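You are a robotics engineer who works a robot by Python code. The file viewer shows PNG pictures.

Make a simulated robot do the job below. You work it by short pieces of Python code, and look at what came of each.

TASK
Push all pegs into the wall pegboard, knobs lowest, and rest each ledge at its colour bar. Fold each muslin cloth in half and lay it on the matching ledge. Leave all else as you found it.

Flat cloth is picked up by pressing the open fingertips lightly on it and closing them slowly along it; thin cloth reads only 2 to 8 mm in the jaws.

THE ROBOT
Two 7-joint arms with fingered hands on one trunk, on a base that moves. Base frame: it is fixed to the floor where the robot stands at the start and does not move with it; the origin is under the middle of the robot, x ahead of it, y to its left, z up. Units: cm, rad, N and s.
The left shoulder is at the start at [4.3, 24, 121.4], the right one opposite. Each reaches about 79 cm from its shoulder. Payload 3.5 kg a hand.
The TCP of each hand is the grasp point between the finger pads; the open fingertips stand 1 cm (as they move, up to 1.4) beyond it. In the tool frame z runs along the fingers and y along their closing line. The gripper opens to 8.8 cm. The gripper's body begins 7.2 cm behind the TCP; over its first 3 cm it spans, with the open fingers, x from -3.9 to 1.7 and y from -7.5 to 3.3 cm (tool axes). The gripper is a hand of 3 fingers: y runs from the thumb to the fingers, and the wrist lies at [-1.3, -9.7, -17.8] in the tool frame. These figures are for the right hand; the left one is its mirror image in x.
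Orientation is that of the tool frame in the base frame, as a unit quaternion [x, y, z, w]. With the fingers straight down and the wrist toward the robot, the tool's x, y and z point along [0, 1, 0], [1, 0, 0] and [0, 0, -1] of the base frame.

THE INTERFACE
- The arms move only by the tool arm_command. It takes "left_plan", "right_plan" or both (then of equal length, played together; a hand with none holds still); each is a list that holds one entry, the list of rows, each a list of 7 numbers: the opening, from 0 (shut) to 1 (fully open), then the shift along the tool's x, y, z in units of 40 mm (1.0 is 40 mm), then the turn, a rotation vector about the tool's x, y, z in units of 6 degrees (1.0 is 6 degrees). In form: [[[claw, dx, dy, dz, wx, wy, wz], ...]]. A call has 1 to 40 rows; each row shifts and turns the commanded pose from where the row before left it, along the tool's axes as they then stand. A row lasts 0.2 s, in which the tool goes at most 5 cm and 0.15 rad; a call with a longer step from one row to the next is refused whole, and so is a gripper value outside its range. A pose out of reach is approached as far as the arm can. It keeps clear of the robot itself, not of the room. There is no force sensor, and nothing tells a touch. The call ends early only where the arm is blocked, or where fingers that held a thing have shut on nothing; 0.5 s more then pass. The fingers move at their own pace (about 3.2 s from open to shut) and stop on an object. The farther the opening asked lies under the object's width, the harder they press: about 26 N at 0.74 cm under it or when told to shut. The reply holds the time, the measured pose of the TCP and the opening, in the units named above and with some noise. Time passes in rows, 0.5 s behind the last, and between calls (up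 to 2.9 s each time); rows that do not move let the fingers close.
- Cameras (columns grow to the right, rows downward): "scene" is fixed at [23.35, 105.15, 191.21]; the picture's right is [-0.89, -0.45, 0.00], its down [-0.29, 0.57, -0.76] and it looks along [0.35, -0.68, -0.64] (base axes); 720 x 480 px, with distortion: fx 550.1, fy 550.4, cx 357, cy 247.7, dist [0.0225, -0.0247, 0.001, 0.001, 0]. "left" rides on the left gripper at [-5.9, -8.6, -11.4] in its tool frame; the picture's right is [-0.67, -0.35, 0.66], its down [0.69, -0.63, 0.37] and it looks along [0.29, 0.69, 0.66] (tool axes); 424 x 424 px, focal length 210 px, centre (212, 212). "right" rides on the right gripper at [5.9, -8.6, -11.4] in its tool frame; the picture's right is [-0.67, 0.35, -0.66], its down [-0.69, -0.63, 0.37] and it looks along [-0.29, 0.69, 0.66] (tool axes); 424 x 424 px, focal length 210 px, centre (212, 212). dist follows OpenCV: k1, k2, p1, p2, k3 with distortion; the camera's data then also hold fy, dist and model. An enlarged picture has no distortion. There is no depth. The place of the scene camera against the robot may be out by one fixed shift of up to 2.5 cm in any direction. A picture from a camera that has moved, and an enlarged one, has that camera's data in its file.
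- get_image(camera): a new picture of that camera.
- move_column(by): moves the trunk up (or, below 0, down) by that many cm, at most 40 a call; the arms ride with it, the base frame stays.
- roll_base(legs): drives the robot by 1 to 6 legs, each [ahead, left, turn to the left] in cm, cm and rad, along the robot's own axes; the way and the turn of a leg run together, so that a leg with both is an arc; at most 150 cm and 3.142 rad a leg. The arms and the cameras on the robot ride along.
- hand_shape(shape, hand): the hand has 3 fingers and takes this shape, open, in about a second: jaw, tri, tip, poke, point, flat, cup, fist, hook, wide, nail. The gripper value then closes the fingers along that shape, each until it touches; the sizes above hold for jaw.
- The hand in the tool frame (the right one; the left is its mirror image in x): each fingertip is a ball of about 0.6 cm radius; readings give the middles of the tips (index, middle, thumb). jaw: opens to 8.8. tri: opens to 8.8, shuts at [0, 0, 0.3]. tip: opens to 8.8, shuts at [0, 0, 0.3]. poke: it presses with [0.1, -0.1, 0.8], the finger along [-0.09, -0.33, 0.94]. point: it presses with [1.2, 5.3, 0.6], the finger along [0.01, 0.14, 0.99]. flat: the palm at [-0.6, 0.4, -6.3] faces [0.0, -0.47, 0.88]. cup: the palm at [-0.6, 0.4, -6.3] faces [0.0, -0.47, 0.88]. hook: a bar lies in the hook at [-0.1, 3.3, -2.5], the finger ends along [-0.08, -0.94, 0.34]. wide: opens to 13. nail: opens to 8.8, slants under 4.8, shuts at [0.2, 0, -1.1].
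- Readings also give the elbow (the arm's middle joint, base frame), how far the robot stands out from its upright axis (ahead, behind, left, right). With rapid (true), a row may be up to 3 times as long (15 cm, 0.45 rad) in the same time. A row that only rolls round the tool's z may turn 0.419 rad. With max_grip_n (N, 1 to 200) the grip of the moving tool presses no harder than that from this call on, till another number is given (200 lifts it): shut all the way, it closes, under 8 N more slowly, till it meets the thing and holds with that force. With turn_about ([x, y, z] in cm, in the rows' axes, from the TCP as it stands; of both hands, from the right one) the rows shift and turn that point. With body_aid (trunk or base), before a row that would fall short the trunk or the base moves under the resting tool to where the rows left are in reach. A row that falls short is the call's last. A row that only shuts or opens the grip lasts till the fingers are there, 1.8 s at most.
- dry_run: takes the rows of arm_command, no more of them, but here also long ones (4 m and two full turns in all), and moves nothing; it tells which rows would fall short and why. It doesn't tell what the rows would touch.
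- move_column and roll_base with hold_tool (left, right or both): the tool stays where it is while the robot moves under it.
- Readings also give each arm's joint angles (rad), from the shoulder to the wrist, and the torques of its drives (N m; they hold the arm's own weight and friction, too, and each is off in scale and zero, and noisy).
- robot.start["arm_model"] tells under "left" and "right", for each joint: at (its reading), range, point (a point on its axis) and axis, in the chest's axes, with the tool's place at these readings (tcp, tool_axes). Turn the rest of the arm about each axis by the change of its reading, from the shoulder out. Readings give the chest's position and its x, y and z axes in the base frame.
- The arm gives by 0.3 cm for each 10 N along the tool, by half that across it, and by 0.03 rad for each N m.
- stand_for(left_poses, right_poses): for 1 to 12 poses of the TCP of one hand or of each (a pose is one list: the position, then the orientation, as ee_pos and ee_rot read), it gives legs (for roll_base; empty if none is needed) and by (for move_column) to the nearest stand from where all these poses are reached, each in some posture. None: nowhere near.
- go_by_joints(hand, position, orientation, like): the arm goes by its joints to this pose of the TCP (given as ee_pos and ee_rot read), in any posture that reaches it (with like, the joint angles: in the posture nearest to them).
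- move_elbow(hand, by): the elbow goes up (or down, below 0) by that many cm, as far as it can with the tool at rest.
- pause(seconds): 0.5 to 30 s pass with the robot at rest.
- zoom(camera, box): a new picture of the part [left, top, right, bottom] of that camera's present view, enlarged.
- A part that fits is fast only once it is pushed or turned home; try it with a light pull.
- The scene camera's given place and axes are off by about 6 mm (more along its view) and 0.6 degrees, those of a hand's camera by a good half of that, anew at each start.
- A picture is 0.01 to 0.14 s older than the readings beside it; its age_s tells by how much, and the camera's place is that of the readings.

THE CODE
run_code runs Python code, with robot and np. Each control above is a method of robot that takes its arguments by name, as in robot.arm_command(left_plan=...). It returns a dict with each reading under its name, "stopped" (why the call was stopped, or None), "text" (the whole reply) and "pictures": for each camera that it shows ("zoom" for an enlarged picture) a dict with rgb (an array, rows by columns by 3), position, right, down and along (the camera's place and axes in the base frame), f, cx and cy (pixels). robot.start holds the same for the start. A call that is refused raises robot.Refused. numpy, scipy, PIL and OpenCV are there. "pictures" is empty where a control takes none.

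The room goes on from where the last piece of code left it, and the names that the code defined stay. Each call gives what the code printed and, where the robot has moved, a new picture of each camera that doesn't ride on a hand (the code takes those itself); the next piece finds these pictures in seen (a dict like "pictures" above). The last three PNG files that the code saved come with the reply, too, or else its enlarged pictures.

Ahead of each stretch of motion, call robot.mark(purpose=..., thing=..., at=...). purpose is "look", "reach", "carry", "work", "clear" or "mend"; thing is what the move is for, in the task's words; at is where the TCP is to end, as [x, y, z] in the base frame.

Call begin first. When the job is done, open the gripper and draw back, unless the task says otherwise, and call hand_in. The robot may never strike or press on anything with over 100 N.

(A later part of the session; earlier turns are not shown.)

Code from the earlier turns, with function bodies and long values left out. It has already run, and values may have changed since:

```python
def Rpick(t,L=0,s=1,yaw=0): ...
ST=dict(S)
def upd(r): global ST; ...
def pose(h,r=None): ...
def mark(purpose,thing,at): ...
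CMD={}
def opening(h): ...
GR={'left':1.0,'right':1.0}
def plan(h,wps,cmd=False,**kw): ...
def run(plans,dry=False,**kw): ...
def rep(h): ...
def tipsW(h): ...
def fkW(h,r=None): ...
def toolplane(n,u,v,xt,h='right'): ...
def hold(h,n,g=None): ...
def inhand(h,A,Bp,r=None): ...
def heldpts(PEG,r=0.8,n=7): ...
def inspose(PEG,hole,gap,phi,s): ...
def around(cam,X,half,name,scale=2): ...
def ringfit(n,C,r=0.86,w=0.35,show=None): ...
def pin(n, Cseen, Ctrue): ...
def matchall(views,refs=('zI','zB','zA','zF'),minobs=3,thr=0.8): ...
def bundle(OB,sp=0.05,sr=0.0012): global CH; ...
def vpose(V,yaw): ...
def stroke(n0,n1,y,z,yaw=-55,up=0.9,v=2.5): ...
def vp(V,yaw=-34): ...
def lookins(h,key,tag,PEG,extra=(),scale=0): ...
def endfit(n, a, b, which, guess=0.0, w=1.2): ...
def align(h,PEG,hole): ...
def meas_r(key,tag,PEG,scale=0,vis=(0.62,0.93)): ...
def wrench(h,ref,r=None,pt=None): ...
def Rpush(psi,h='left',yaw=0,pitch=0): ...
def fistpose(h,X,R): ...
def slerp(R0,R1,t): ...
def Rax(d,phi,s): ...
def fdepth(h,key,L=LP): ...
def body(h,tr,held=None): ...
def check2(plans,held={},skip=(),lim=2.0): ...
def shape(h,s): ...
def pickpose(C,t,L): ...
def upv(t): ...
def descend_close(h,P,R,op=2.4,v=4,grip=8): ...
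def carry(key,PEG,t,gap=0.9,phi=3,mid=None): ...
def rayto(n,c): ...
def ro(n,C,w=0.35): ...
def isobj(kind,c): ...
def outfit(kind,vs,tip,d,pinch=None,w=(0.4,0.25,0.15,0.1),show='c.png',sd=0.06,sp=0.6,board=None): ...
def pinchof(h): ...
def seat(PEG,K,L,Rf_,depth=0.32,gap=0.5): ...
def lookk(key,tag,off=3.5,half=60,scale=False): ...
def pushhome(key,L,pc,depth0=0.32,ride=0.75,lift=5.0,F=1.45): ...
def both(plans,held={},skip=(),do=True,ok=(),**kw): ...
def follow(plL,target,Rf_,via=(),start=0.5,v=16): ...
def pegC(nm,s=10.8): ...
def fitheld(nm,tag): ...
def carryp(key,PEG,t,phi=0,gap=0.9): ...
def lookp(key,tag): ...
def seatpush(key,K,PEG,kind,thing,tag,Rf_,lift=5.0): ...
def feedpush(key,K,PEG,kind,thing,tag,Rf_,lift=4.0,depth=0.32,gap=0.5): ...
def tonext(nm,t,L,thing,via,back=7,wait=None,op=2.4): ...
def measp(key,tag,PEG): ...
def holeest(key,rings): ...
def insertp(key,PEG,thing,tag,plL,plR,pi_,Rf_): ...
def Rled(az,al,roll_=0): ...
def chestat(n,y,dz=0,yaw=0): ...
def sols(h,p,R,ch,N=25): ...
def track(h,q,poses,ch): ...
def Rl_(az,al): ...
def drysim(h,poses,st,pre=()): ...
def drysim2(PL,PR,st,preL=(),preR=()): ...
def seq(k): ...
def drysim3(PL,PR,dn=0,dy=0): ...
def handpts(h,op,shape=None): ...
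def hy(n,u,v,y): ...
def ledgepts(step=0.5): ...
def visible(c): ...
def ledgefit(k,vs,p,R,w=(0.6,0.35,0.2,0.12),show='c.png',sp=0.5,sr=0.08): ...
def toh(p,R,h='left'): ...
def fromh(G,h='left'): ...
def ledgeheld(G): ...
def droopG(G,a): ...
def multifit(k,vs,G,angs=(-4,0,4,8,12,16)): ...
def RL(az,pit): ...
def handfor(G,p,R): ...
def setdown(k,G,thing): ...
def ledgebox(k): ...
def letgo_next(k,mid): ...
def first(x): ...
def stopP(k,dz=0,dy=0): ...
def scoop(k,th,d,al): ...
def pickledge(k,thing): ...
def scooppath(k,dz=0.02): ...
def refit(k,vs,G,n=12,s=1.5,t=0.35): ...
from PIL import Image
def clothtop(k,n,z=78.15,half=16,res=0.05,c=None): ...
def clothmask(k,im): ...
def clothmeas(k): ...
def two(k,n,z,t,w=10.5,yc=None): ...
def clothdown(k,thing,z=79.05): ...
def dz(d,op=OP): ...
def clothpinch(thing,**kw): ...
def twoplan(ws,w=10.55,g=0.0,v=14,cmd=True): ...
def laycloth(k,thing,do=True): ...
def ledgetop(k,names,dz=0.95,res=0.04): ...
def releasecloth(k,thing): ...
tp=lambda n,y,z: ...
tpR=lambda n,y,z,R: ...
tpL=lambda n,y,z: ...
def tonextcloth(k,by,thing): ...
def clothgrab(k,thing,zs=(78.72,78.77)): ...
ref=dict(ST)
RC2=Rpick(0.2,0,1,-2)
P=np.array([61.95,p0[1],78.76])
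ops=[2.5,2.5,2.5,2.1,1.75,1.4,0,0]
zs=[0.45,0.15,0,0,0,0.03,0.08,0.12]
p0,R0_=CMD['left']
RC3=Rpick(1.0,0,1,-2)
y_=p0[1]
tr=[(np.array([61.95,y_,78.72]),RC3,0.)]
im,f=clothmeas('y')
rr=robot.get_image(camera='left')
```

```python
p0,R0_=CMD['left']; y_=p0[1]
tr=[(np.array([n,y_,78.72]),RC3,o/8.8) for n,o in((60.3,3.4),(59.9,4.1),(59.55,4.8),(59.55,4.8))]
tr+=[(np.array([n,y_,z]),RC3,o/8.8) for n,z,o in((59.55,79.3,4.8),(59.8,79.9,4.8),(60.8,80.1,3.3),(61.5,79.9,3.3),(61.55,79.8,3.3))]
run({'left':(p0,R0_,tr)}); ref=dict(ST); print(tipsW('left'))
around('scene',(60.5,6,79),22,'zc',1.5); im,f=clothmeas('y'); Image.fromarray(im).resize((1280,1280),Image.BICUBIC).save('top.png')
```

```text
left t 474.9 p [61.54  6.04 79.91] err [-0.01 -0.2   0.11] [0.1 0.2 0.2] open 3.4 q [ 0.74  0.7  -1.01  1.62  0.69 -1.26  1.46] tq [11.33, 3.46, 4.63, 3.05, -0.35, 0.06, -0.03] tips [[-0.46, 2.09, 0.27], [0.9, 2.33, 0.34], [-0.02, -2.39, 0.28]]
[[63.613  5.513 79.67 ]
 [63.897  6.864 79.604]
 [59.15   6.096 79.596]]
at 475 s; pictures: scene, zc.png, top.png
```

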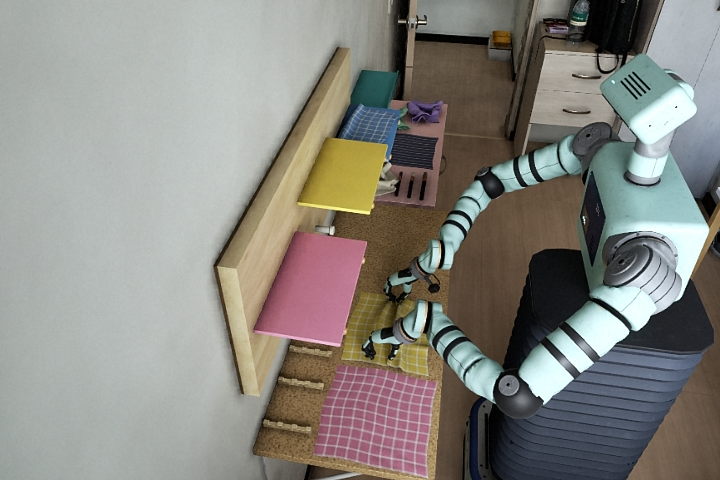

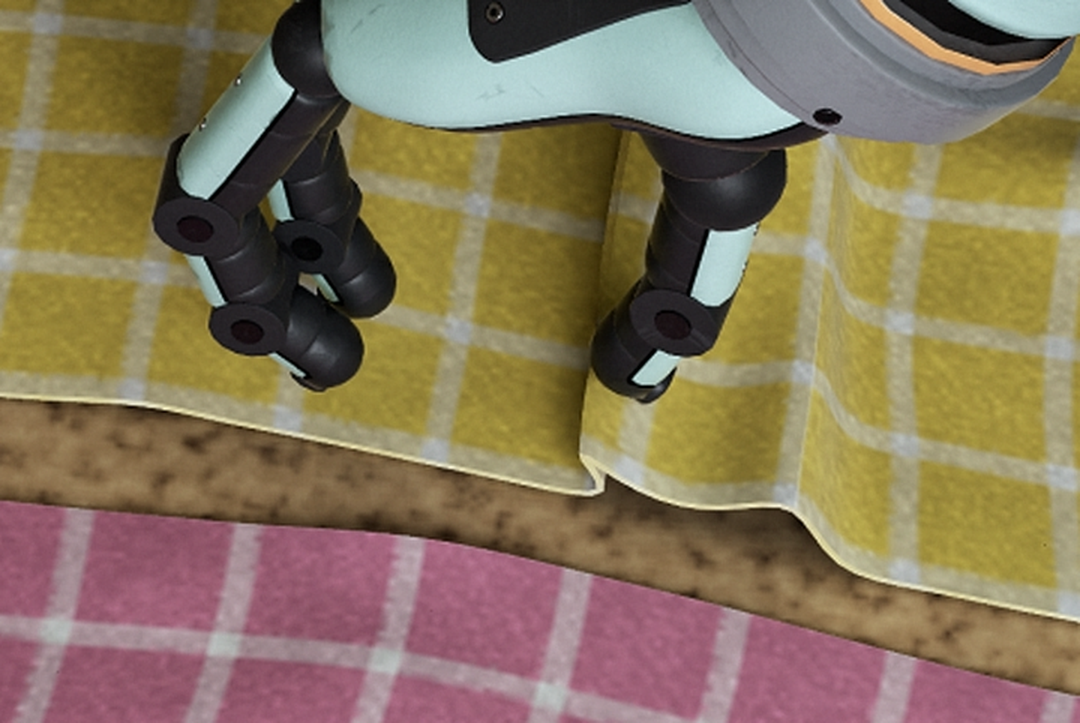

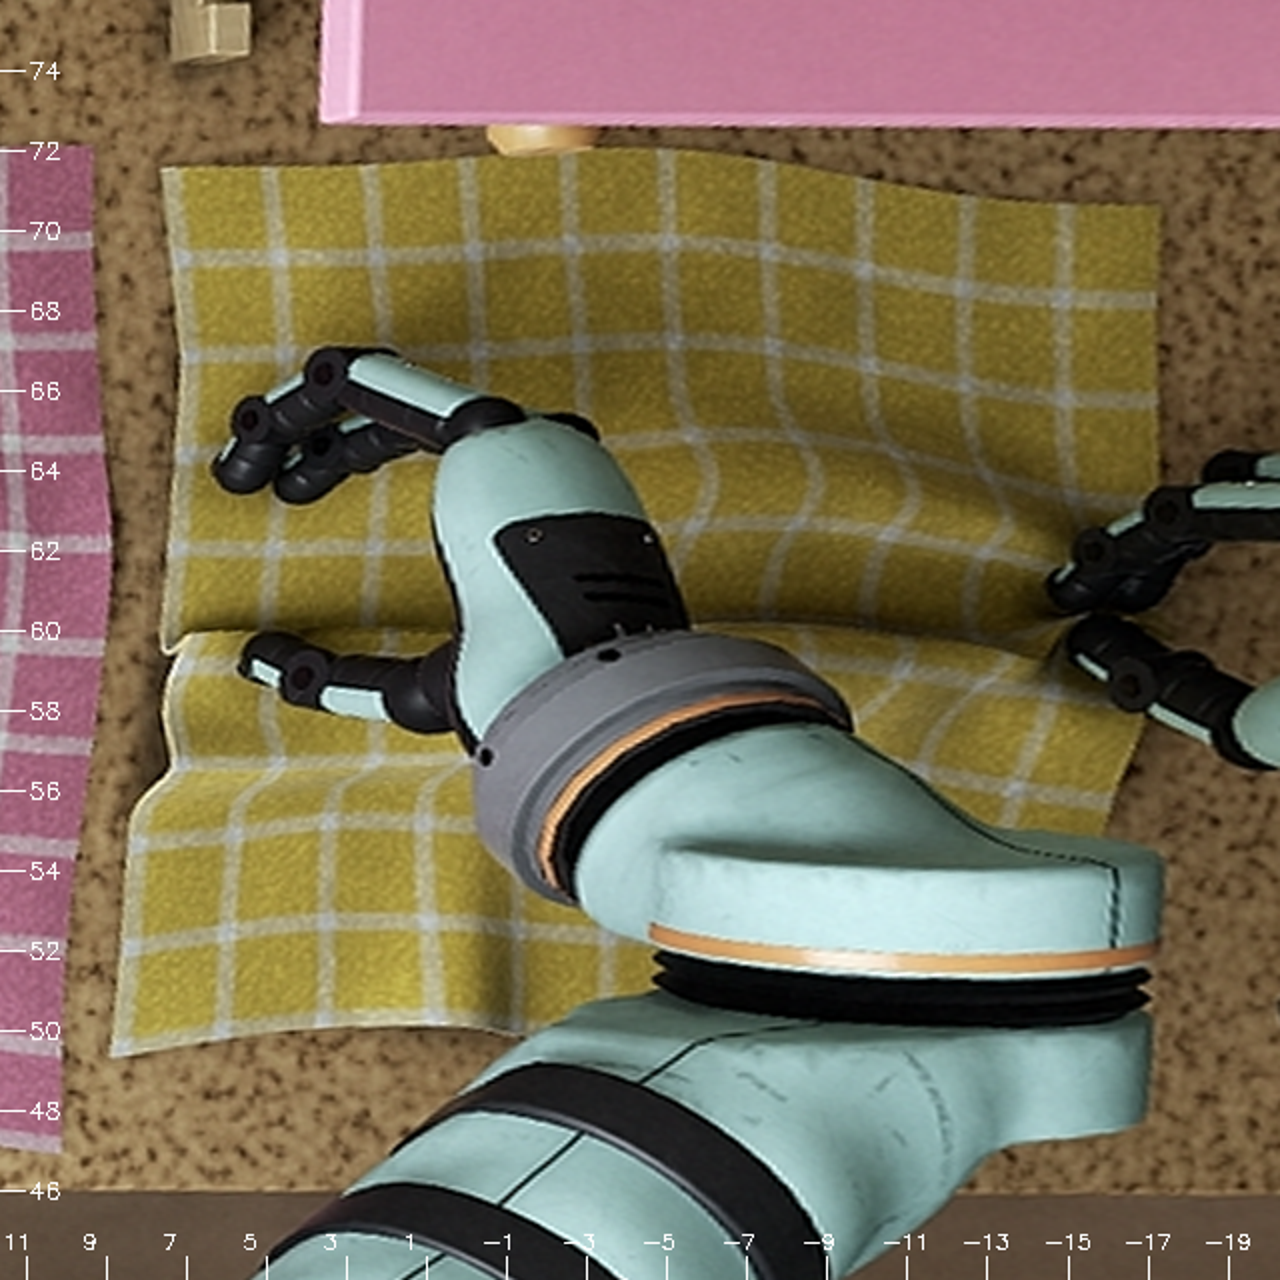

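```python
import inspect
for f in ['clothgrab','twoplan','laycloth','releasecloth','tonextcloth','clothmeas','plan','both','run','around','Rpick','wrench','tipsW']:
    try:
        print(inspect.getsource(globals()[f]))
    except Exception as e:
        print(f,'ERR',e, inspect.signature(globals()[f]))
im,f=clothmeas('y')
from PIL import Image
print(type(im))
```

```text
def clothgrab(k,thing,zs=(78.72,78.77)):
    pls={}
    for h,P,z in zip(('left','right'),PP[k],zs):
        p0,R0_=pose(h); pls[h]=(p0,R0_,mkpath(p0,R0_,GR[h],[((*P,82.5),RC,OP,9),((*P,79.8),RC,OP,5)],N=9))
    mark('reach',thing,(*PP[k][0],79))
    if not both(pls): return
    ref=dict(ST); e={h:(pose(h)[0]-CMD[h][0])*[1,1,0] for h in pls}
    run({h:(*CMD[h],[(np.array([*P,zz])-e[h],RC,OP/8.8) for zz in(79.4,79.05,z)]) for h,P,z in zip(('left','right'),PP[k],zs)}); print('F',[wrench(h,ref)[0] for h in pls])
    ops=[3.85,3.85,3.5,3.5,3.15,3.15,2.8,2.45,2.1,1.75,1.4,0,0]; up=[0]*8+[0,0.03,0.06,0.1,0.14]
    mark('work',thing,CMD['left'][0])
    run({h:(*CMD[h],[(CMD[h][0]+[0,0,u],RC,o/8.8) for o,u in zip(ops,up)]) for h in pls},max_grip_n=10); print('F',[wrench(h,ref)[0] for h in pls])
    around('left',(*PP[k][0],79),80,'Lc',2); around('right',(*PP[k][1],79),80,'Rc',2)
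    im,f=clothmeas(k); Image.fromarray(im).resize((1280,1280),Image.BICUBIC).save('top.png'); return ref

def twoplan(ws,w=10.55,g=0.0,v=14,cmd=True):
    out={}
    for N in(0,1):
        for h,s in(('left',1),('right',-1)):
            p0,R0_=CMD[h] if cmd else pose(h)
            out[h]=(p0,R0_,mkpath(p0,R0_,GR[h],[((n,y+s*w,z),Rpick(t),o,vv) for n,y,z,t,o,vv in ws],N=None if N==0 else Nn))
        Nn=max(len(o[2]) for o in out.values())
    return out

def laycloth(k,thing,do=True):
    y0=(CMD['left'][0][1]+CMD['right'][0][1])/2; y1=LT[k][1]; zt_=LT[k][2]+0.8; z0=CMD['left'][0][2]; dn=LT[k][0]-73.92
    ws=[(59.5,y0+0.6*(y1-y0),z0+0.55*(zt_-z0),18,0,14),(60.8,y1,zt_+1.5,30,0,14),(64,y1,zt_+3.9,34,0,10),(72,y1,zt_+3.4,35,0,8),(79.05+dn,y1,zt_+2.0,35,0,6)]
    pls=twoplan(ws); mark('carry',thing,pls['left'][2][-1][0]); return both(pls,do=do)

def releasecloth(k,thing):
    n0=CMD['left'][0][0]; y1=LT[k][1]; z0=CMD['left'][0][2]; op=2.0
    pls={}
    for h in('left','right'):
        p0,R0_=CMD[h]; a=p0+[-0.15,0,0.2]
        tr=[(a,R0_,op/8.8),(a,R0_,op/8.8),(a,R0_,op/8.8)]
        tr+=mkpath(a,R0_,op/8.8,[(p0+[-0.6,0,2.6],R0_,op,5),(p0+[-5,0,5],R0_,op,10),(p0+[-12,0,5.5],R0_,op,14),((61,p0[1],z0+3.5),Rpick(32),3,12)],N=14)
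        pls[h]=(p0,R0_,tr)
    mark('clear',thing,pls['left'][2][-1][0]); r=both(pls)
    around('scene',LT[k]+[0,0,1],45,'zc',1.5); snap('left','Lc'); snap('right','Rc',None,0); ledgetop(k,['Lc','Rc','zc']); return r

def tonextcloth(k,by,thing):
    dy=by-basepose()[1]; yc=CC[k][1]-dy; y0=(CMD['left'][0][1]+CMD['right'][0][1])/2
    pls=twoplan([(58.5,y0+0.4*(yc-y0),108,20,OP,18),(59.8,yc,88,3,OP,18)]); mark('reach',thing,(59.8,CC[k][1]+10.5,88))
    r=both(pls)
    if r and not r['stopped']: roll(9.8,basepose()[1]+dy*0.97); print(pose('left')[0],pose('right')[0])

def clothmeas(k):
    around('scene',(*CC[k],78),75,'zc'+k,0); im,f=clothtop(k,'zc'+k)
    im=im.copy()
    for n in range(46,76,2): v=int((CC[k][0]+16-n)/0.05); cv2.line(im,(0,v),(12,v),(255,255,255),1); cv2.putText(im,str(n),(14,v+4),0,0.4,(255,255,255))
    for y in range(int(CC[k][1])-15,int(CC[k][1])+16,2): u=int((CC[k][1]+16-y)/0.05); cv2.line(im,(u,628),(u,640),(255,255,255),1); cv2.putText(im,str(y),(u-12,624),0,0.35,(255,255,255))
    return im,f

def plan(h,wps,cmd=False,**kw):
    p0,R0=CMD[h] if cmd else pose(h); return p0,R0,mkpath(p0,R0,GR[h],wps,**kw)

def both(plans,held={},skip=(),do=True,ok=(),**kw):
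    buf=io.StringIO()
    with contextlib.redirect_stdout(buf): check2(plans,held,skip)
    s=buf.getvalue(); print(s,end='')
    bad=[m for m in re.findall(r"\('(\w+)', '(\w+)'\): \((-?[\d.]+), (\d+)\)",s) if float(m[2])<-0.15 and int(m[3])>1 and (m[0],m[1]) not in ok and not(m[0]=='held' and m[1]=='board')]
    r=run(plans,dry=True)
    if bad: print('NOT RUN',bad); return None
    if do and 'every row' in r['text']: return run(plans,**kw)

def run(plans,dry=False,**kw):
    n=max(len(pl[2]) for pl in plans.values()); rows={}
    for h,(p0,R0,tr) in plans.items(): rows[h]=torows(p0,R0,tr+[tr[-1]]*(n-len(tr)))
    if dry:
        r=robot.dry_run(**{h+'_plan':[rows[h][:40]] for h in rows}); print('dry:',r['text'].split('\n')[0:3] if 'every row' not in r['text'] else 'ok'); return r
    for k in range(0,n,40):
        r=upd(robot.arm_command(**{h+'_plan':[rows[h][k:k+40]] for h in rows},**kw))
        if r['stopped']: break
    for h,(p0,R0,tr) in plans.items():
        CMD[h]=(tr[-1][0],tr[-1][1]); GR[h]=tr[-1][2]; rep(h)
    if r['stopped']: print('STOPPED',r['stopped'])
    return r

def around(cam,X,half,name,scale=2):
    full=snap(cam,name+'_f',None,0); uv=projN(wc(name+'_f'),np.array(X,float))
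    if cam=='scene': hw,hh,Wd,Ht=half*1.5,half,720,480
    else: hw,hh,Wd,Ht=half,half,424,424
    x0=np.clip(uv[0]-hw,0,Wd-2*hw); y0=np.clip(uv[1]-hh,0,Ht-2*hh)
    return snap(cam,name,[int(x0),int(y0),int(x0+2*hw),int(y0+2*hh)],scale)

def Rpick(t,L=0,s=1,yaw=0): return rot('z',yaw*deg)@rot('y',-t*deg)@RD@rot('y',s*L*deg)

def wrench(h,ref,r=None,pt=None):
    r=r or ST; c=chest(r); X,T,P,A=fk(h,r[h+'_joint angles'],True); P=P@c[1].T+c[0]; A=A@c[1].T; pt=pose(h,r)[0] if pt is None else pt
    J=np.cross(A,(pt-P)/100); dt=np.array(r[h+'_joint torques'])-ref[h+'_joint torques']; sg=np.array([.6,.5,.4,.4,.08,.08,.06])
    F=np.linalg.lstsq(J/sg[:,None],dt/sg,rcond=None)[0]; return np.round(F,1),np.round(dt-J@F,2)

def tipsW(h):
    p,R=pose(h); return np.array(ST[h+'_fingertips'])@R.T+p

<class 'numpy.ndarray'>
at 475 s; pictures: 1020_zoom.png
```

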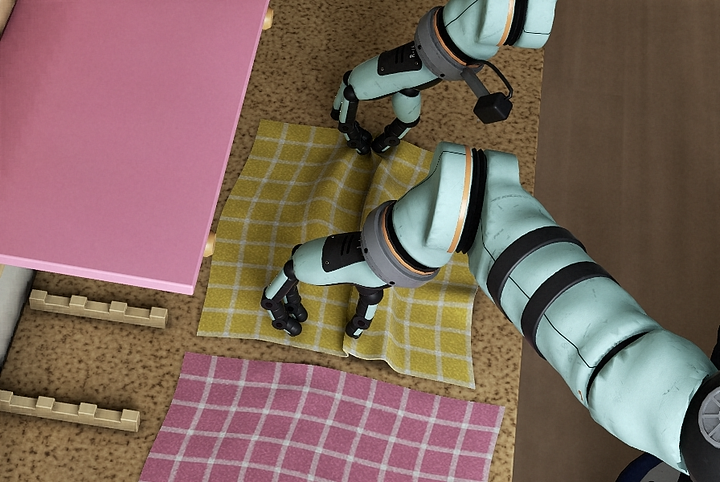

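```python
im,f=clothmeas('y'); Image.fromarray(im).resize((1280,1280),Image.BICUBIC).save('top.png')
around('scene',(59.5,7,78.5),30,'zs',1.5)
around('left',(60,6,78.8),110,'Lc',2)
print(pose('left')[0],tipsW('left'),opening('left') if callable(opening) else None); print(pose('right')[0],tipsW('right'))
print(CMD['left'][0],GR)
```

```text
[61.535  6.039 79.91 ] [[63.613  5.513 79.67 ]
 [63.897  6.864 79.604]
 [59.15   6.096 79.596]] 3.4
[ 60.02  -15.118  78.95 ] [[ 61.099 -14.571  78.868]
 [ 61.127 -15.982  78.746]
 [ 59.726 -14.909  78.956]]
[61.55   6.236 79.8  ] {'left': 0.37499999999999994, 'right': 0.0}
at 475 s; pictures: top.png, zs.png, Lc.png
```

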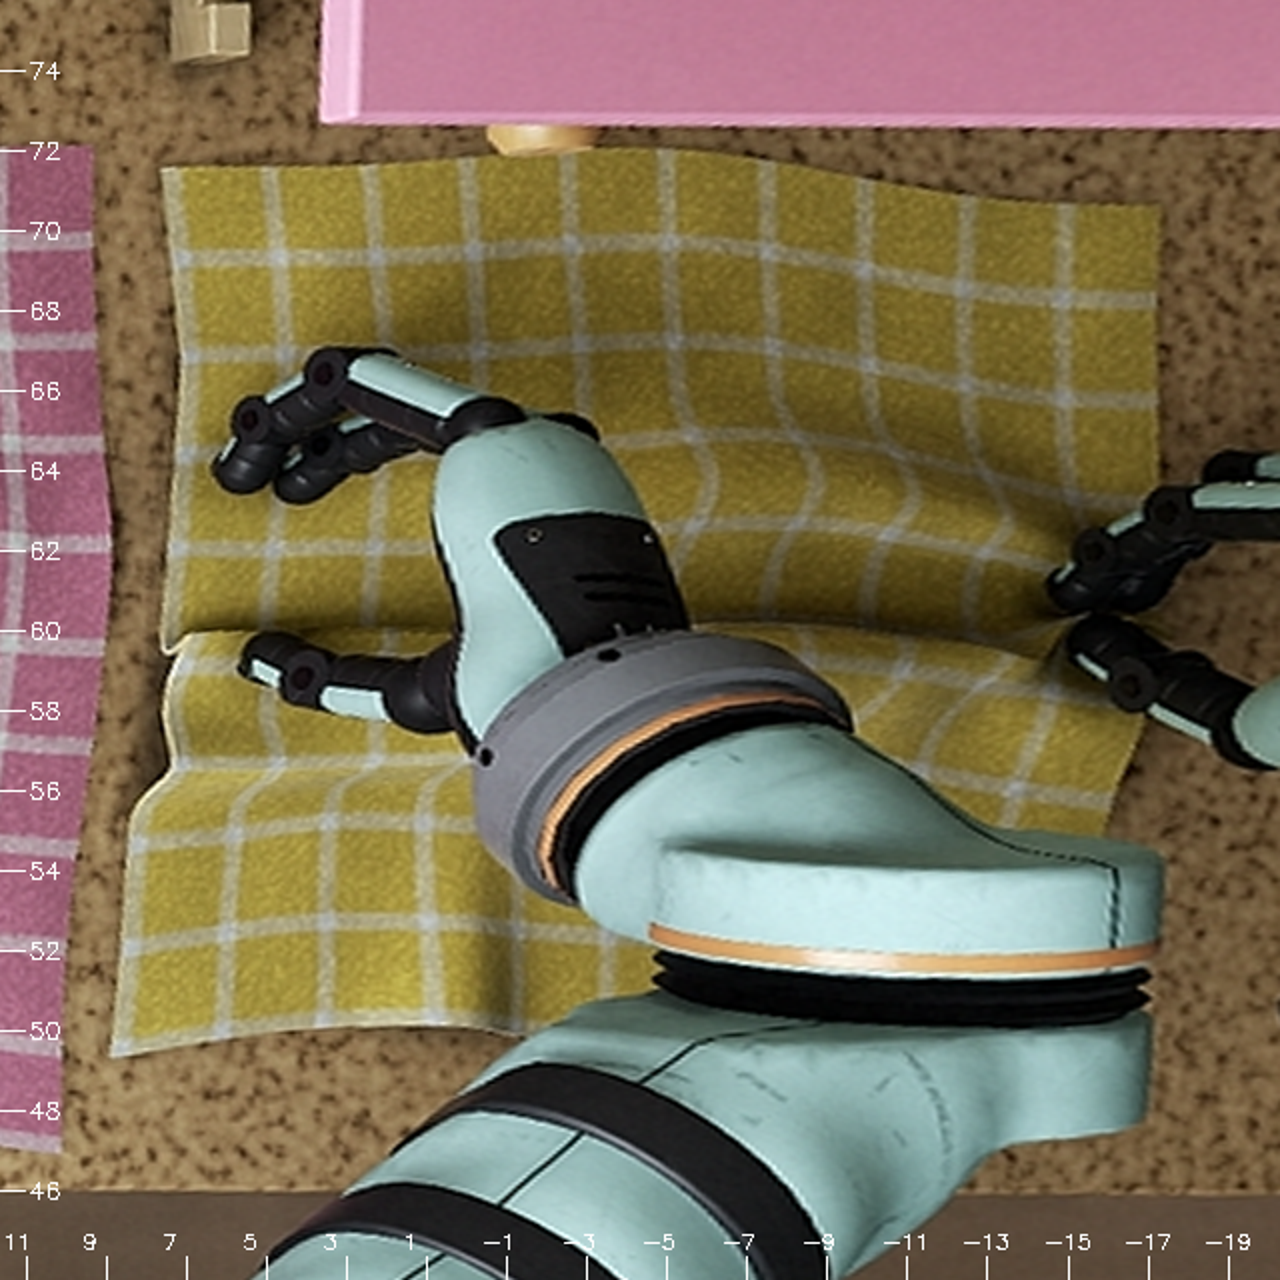

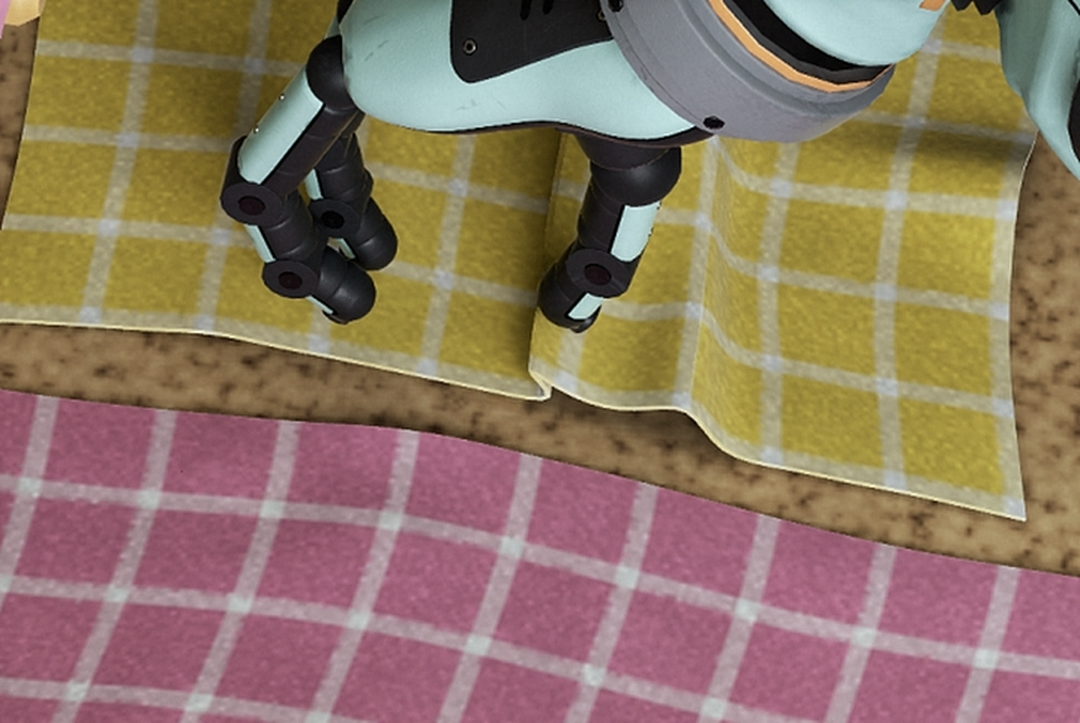

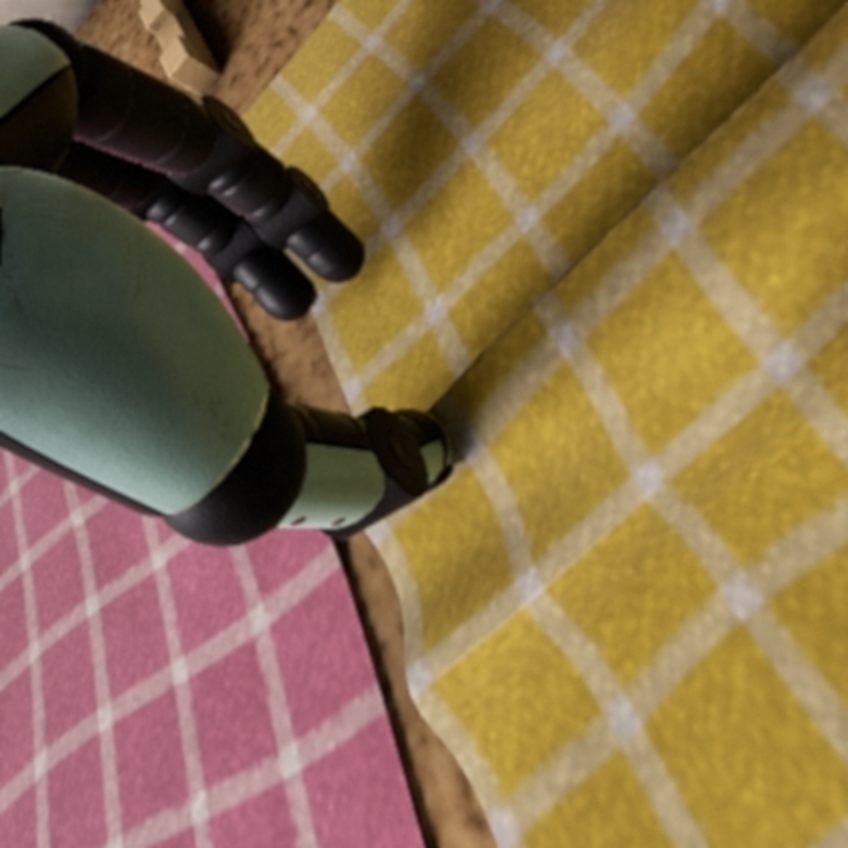

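```python
h='left'; ref=dict(ST)
mark('mend','yellow cloth',(61.0,5.2,79))
P=np.array([60.95,5.2]); g=GR[h]
run({h:(*CMD[h],[(np.array([61.2,5.7,79.9]),RC3,g),(np.array([*P,79.75]),RC3,g),(np.array([*P,79.35]),RC3,g),(np.array([*P,79.0]),RC3,g),(np.array([*P,78.68]),RC3,g)])})
print('F',wrench(h,ref)[0],tipsW(h))
around('scene',(59.5,7,78.5),30,'zs',1.2); around('left',(60,6,78.8),110,'Lc',1.6)
```

```text
left t 476.4 p [60.91  4.95 79.  ] err [-0.04 -0.25  0.32] [0.1 0.2 0.2] open 3.4 q [ 0.73  0.67 -1.04  1.61  0.66 -1.26  1.49] tq [8.87, 3.39, 3.02, 1.63, 0.09, -0.09, -0.1] tips [[-0.54, 2.21, 0.36], [0.9, 2.33, 0.34], [-0.02, -2.39, 0.28]]
F [-0.1  0.2 -5.7] [[63.108  4.344 78.671]
 [63.274  5.779 78.694]
 [58.526  5.011 78.686]]
at 476 s; pictures: scene, zs.png, Lc.png
```

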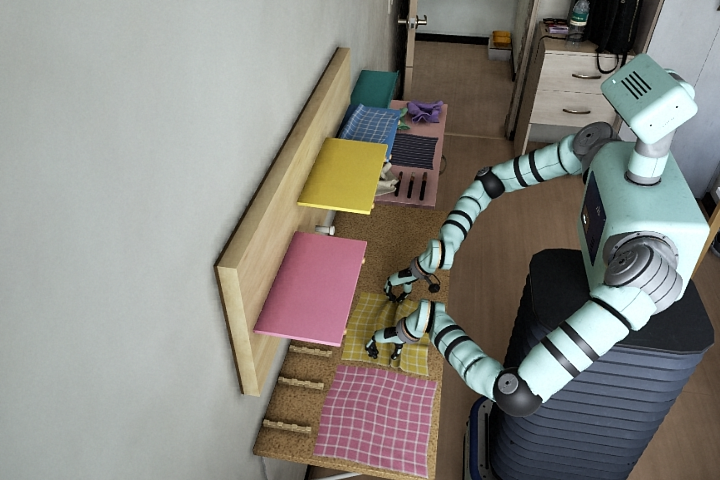

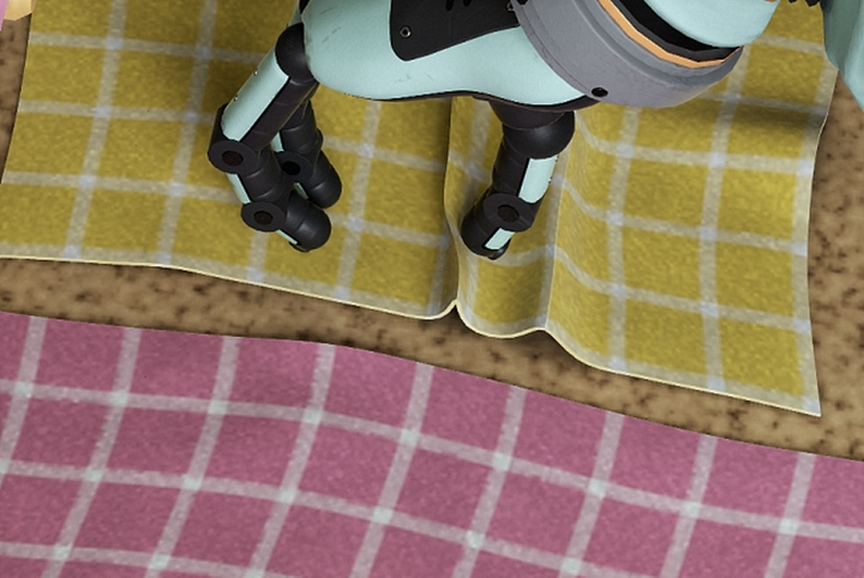

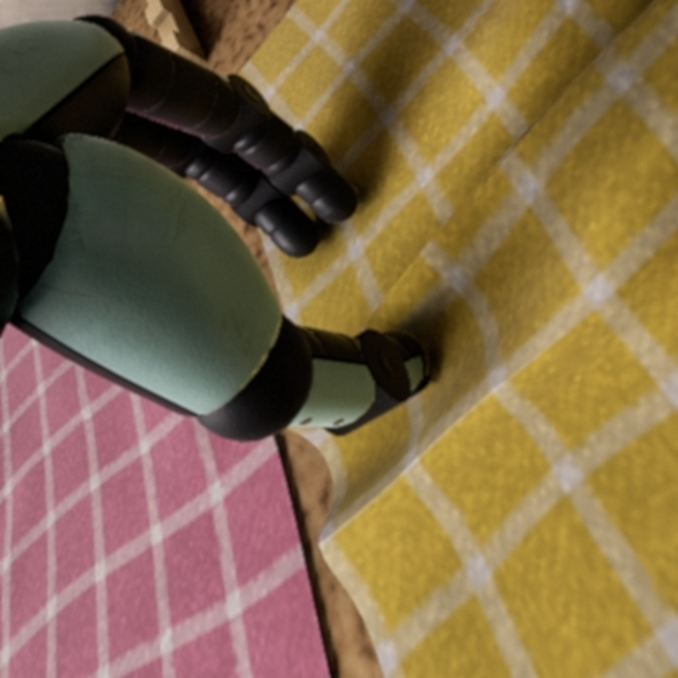

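```python
h='left'
mark('work','yellow cloth',(60.0,5.0,79))
ops=[3.0,3.0,2.65,2.65,2.3,2.3,1.95,1.95,1.6,1.25,0,0]; up=[0]*8+[0.03,0.06,0.1,0.14]
sh=[-0.15,-0.18,-0.33,-0.36,-0.5,-0.54,-0.68,-0.72,-0.85,-0.95,-1.0,-1.0]
c0=CMD[h][0].copy()
run({h:(*CMD[h],[(c0+[s_,0,u],RC3,o/8.8) for o,u,s_ in zip(ops,up,sh)])},max_grip_n=10)
print('F',wrench(h,ref)[0],tipsW(h))
around('scene',(59.5,7,78.5),30,'zs',1.2); around('left',(60,5,78.8),90,'Lc',1.6)
im,f=clothmeas('y'); Image.fromarray(im).resize((1024,1024),Image.BICUBIC).save('top.png')
```

```text
left t 479.4 p [59.95  4.98 78.89] err [-0.   -0.22  0.07] [0.  0.  0.2] open 0.78 q [ 0.71  0.68 -1.03  1.65  0.64 -1.28  1.51] tq [10.14, 3.05, 4.58, 3.03, -0.35, 0.05, 0.0] tips [[-0.59, 0.5, 0.14], [0.94, 0.78, 0.09], [-0.13, -0.12, -0.11]]
F [ 0.4 -0.2 -1.1] [[60.429  4.371 78.758]
 [60.757  5.891 78.814]
 [59.82   4.85  78.998]]
at 480 s; pictures: scene, zs.png, Lc.png, top.png
```

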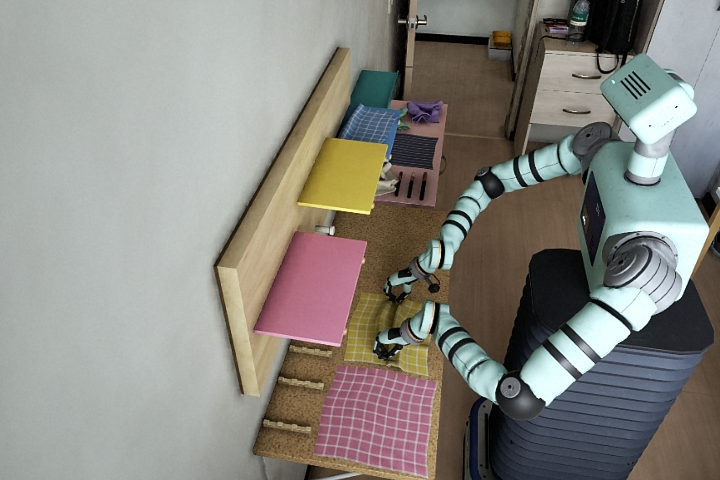

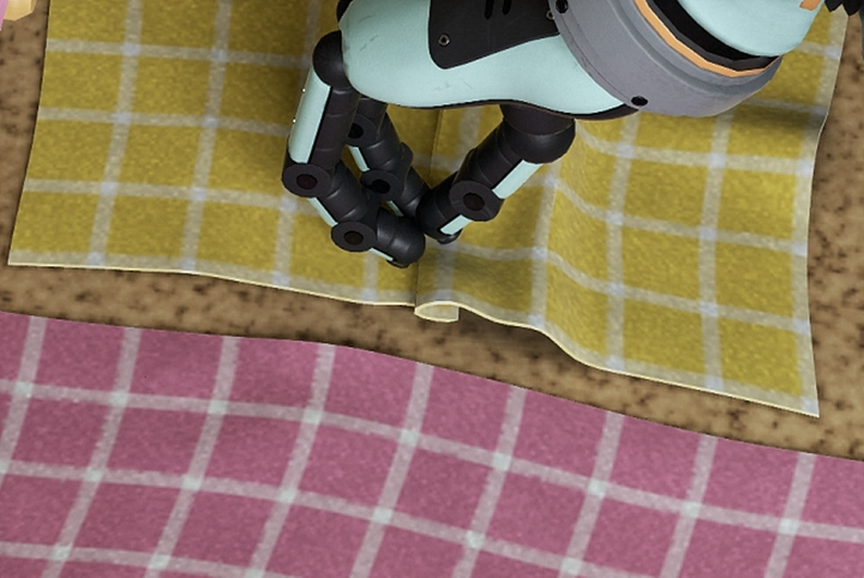

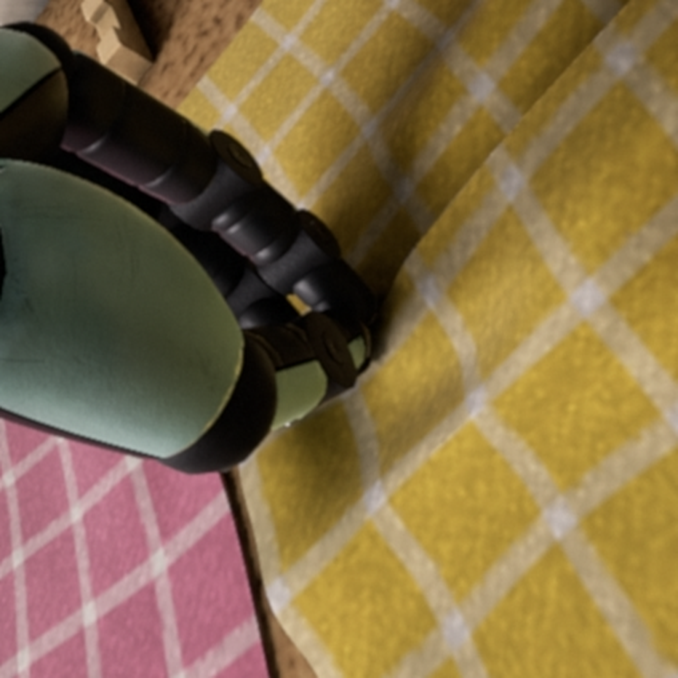

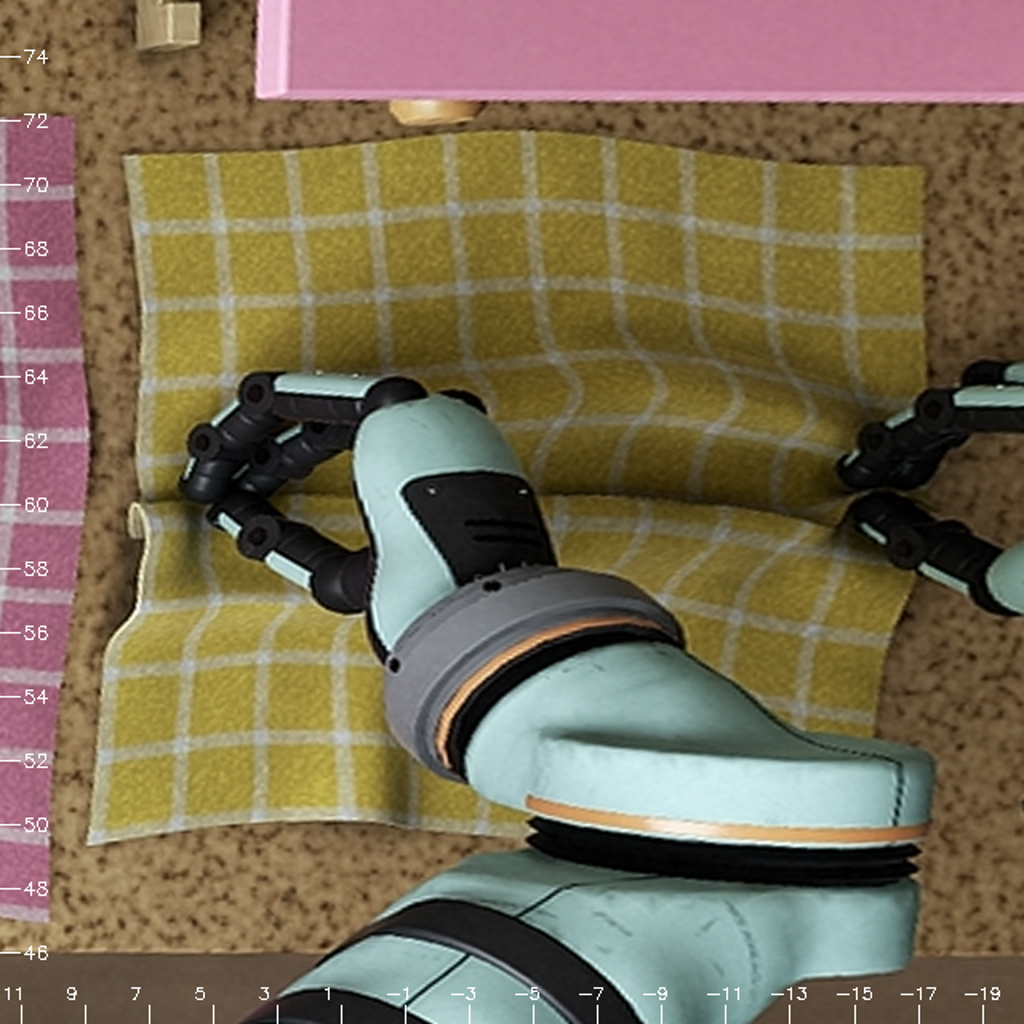

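```python
h='left'
mark('mend','yellow cloth',(56.7,5.0,79))
c0=CMD[h][0].copy(); y=5.1
tr=[(c0+[0,0,0.5],RC3,1.2/8.8),(c0+[-0.1,0,1.2],RC3,1.8/8.8),(np.array([59.6,y,80.4]),RC3,2.4/8.8),(np.array([59.3,y,80.5]),RC3,3.0/8.8),(np.array([59.0,y,80.5]),RC3,3.6/8.8),(np.array([58.7,y,80.5]),RC3,4.2/8.8),(np.array([58.45,y,80.4]),RC3,4.8/8.8),(np.array([58.3,y,80.2]),RC3,5.1/8.8),(np.array([58.3,y,79.7]),RC3,5.1/8.8),(np.array([58.3,y,79.1]),RC3,5.1/8.8),(np.array([58.3,y,78.62]),RC3,5.1/8.8)]
run({h:(*CMD[h],tr)},max_grip_n=15)
print('F',wrench(h,ref)[0],tipsW(h))
around('scene',(58.5,7,78.5),32,'zs',1.2)
```

```text
left t 482.1 p [58.26  4.89 78.99] err [-0.04 -0.21  0.37] [ 0.2 -0.   0. ] open 4.96 q [ 0.67  0.69 -1.02  1.71  0.63 -1.32  1.54] tq [7.3, 2.89, 2.2, 1.67, 0.2, -0.12, -0.11] tips [[-0.55, 3.08, 0.28], [0.99, 3.13, 0.31], [-0.03, -3.24, 0.24]]
F [-0.4  0.2 -7.4] [[61.322  4.238 78.762]
 [61.427  5.776 78.738]
 [55.025  4.979 78.693]]
at 482 s; pictures: scene, zs.png
```

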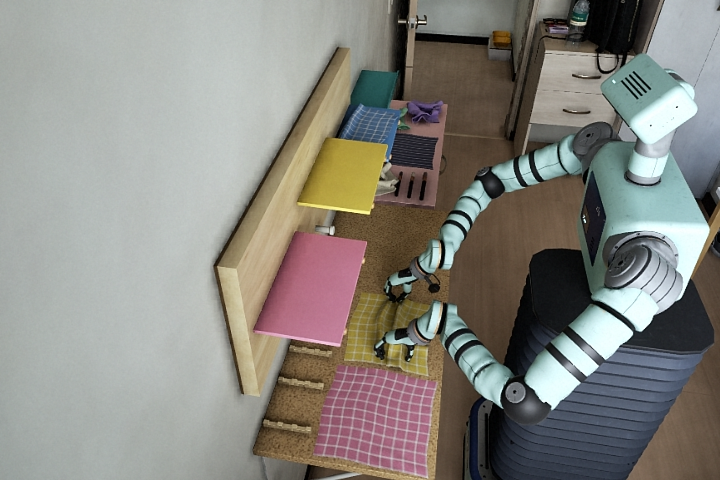

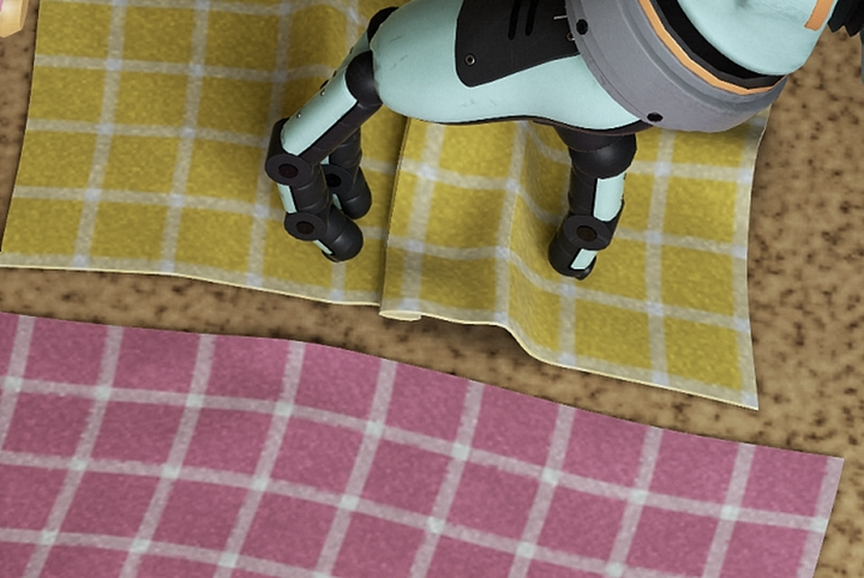

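```python
h='left'
c0=CMD[h][0].copy()
ops=np.linspace(5.1,8.8,10)[1:]
tr=[(c0+[-(o-5.1)*0.43,0,-0.1*((o-5.1)/3.7)**2],RC3,o/8.8) for o in ops]; tr+=[tr[-1]]
run({h:(*CMD[h],tr)},max_grip_n=15)
print('F',wrench(h,ref)[0],tipsW(h))
around('scene',(58.5,7,78.5),34,'zs',1.2); around('left',(58,5,78.3),130,'Lc',1.6)
im,f=clothmeas('y'); Image.fromarray(im).resize((1024,1024),Image.BICUBIC).save('top.png')
```

```text
left t 484.4 p [56.64  4.81 78.88] err [-0.06 -0.29  0.36] [ 0.2 -0.4  0.3] open 8.62 q [ 0.64  0.71 -1.04  1.77  0.6  -1.35  1.59] tq [7.95, 3.58, 3.13, 1.77, -0.01, 0.12, -0.08] tips [[-0.47, 4.67, 0.27], [0.92, 5.08, 0.38], [-0.02, -5.02, 0.01]]
F [ 1.5 -0.6 -7. ] [[61.304  4.2   78.724]
 [61.758  5.578 78.63 ]
 [51.628  4.945 78.746]]
at 484 s; pictures: scene, zs.png, Lc.png, top.png
```

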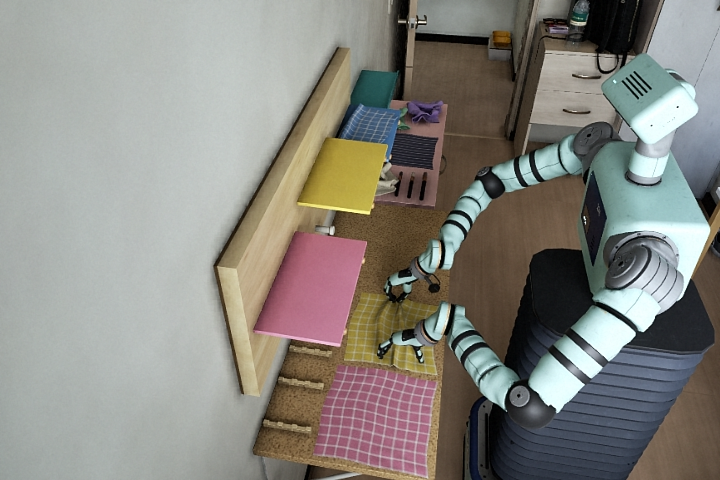

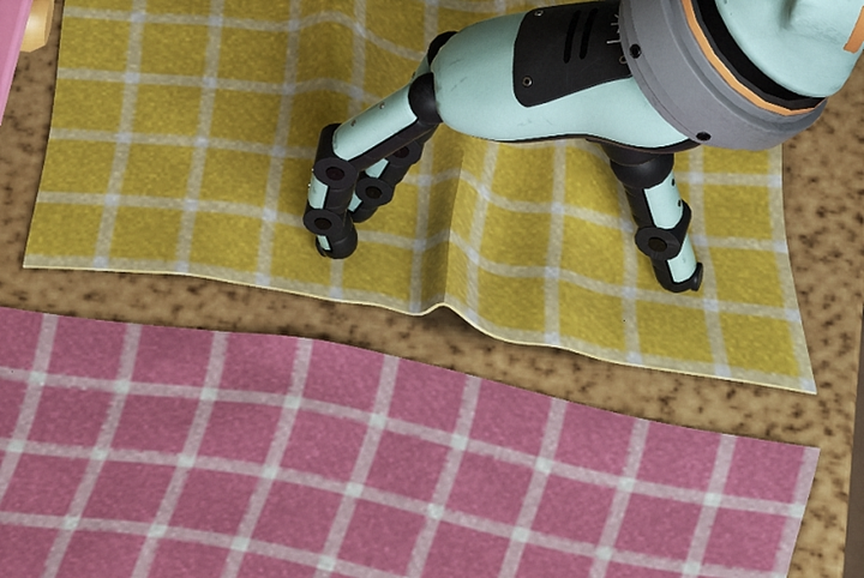

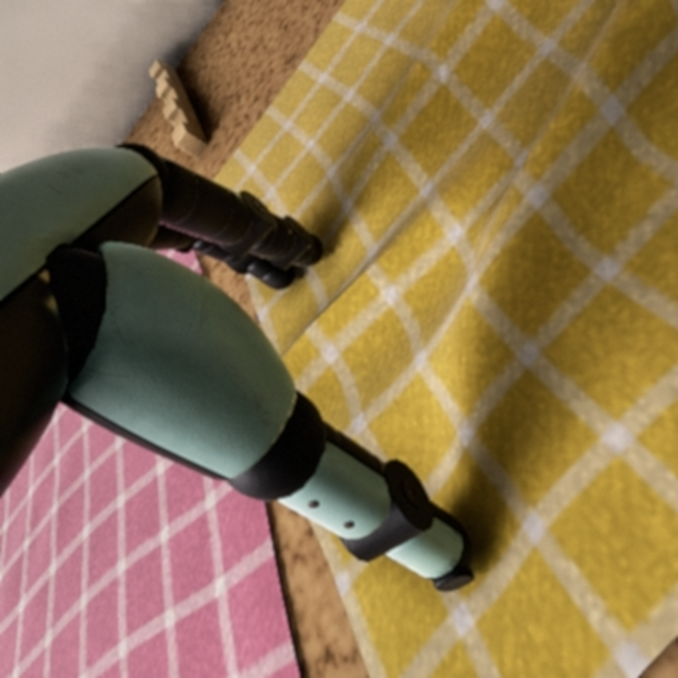

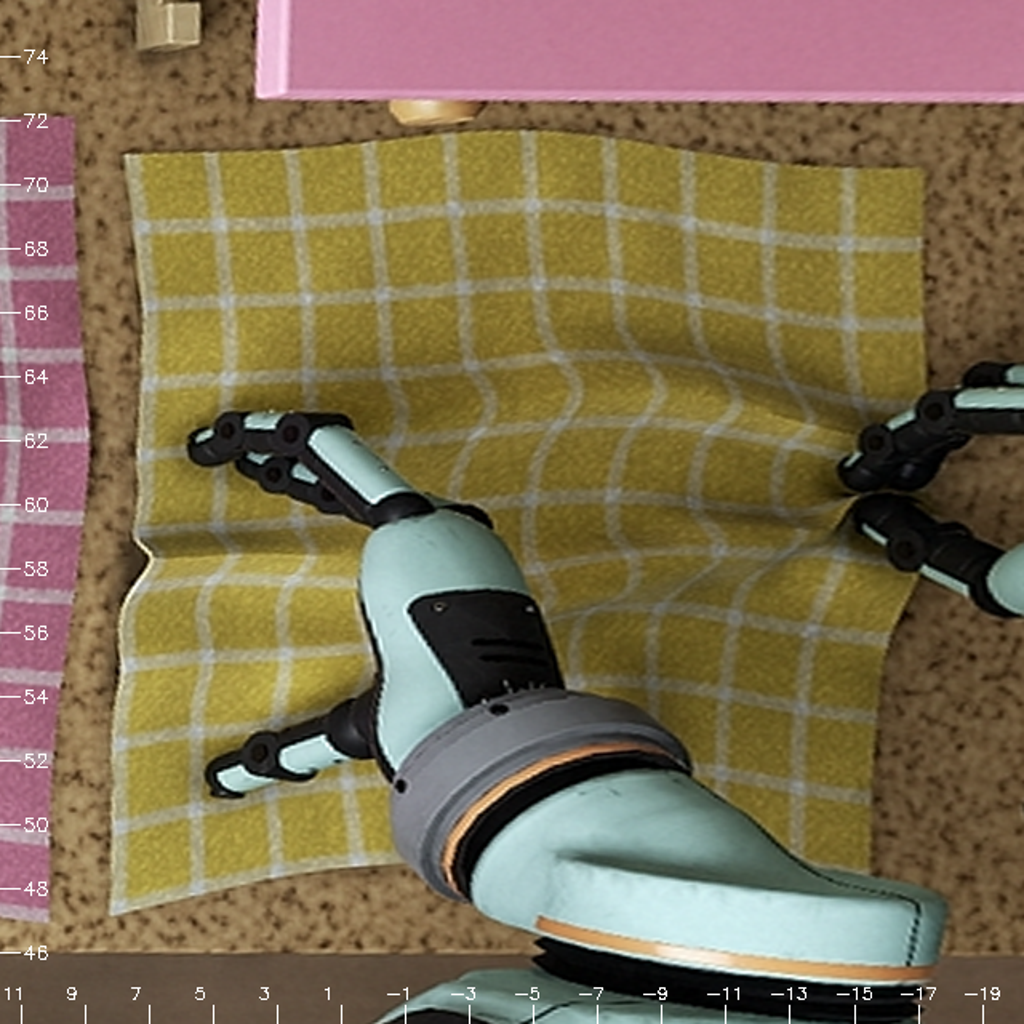

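```python
h='left'
mark('mend','yellow cloth',(59.9,4.9,79))
c0=CMD[h][0].copy(); y=5.05
ops=np.linspace(8.8,2.3,14)
tr=[(c0+[0,0,0.7],RC3,1.0)]
for i,o in enumerate(ops[1:]):
    s=(i+1)/13; tr.append((np.array([c0[0]+(60.75-c0[0])*s,y,min(81.0,79.9+0.35*i)]),RC3,o/8.8))
tr+=[(np.array([60.75,y,z]),RC3,2.3/8.8) for z in (80.6,80.1,79.6,79.1,78.68)]
run({h:(*CMD[h],tr)},max_grip_n=15)
print('F',wrench(h,ref)[0],tipsW(h))
around('scene',(59.5,7,78.5),30,'zs0',1.0)
c0=CMD[h][0].copy()
tr=[(c0+[-(o-2.3)*0.5,0,0],RC3,o/8.8) for o in (2.7,3.1,3.5,3.9,3.9)]
run({h:(*CMD[h],tr)},max_grip_n=15)
print('F',wrench(h,ref)[0],tipsW(h))
around('scene',(59.5,7,78.5),30,'zs',1.0); around('left',(60,5,78.3),100,'Lc',1.6)
```

```text
left t 488.6 p [60.61  4.73 79.01] err [-0.14 -0.32  0.33] [0.1 0.1 0. ] open 2.37 q [ 0.71  0.66 -1.02  1.61  0.65 -1.27  1.48] tq [7.47, 2.86, 2.36, 1.15, 0.21, -0.05, -0.1] tips [[-0.54, 1.71, 0.26], [1.02, 1.72, 0.29], [0.07, -1.8, 0.23]]
F [ 0.9 -0.4 -8.9] [[62.308  4.132 78.776]
 [62.373  5.691 78.75 ]
 [58.821  4.864 78.751]]
left t 490.0 p [60.08  4.76 78.97] err [ 0.13 -0.29  0.29] [0.  0.  0.2] open 4.25 q [ 0.71  0.68 -1.03  1.64  0.64 -1.28  1.51] tq [5.39, 2.2, 1.31, 2.73, 0.78, -0.17, -0.06] tips [[-0.54, 2.51, 0.28], [0.86, 2.64, 0.33], [-0.01, -2.57, 0.2]]
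F [-5.3  0.3 -5.9] [[62.574  4.138 78.733]
 [62.75   5.533 78.686]
 [57.513  4.831 78.726]]
at 490 s; pictures: scene, zs0.png, zs.png, Lc.png
```

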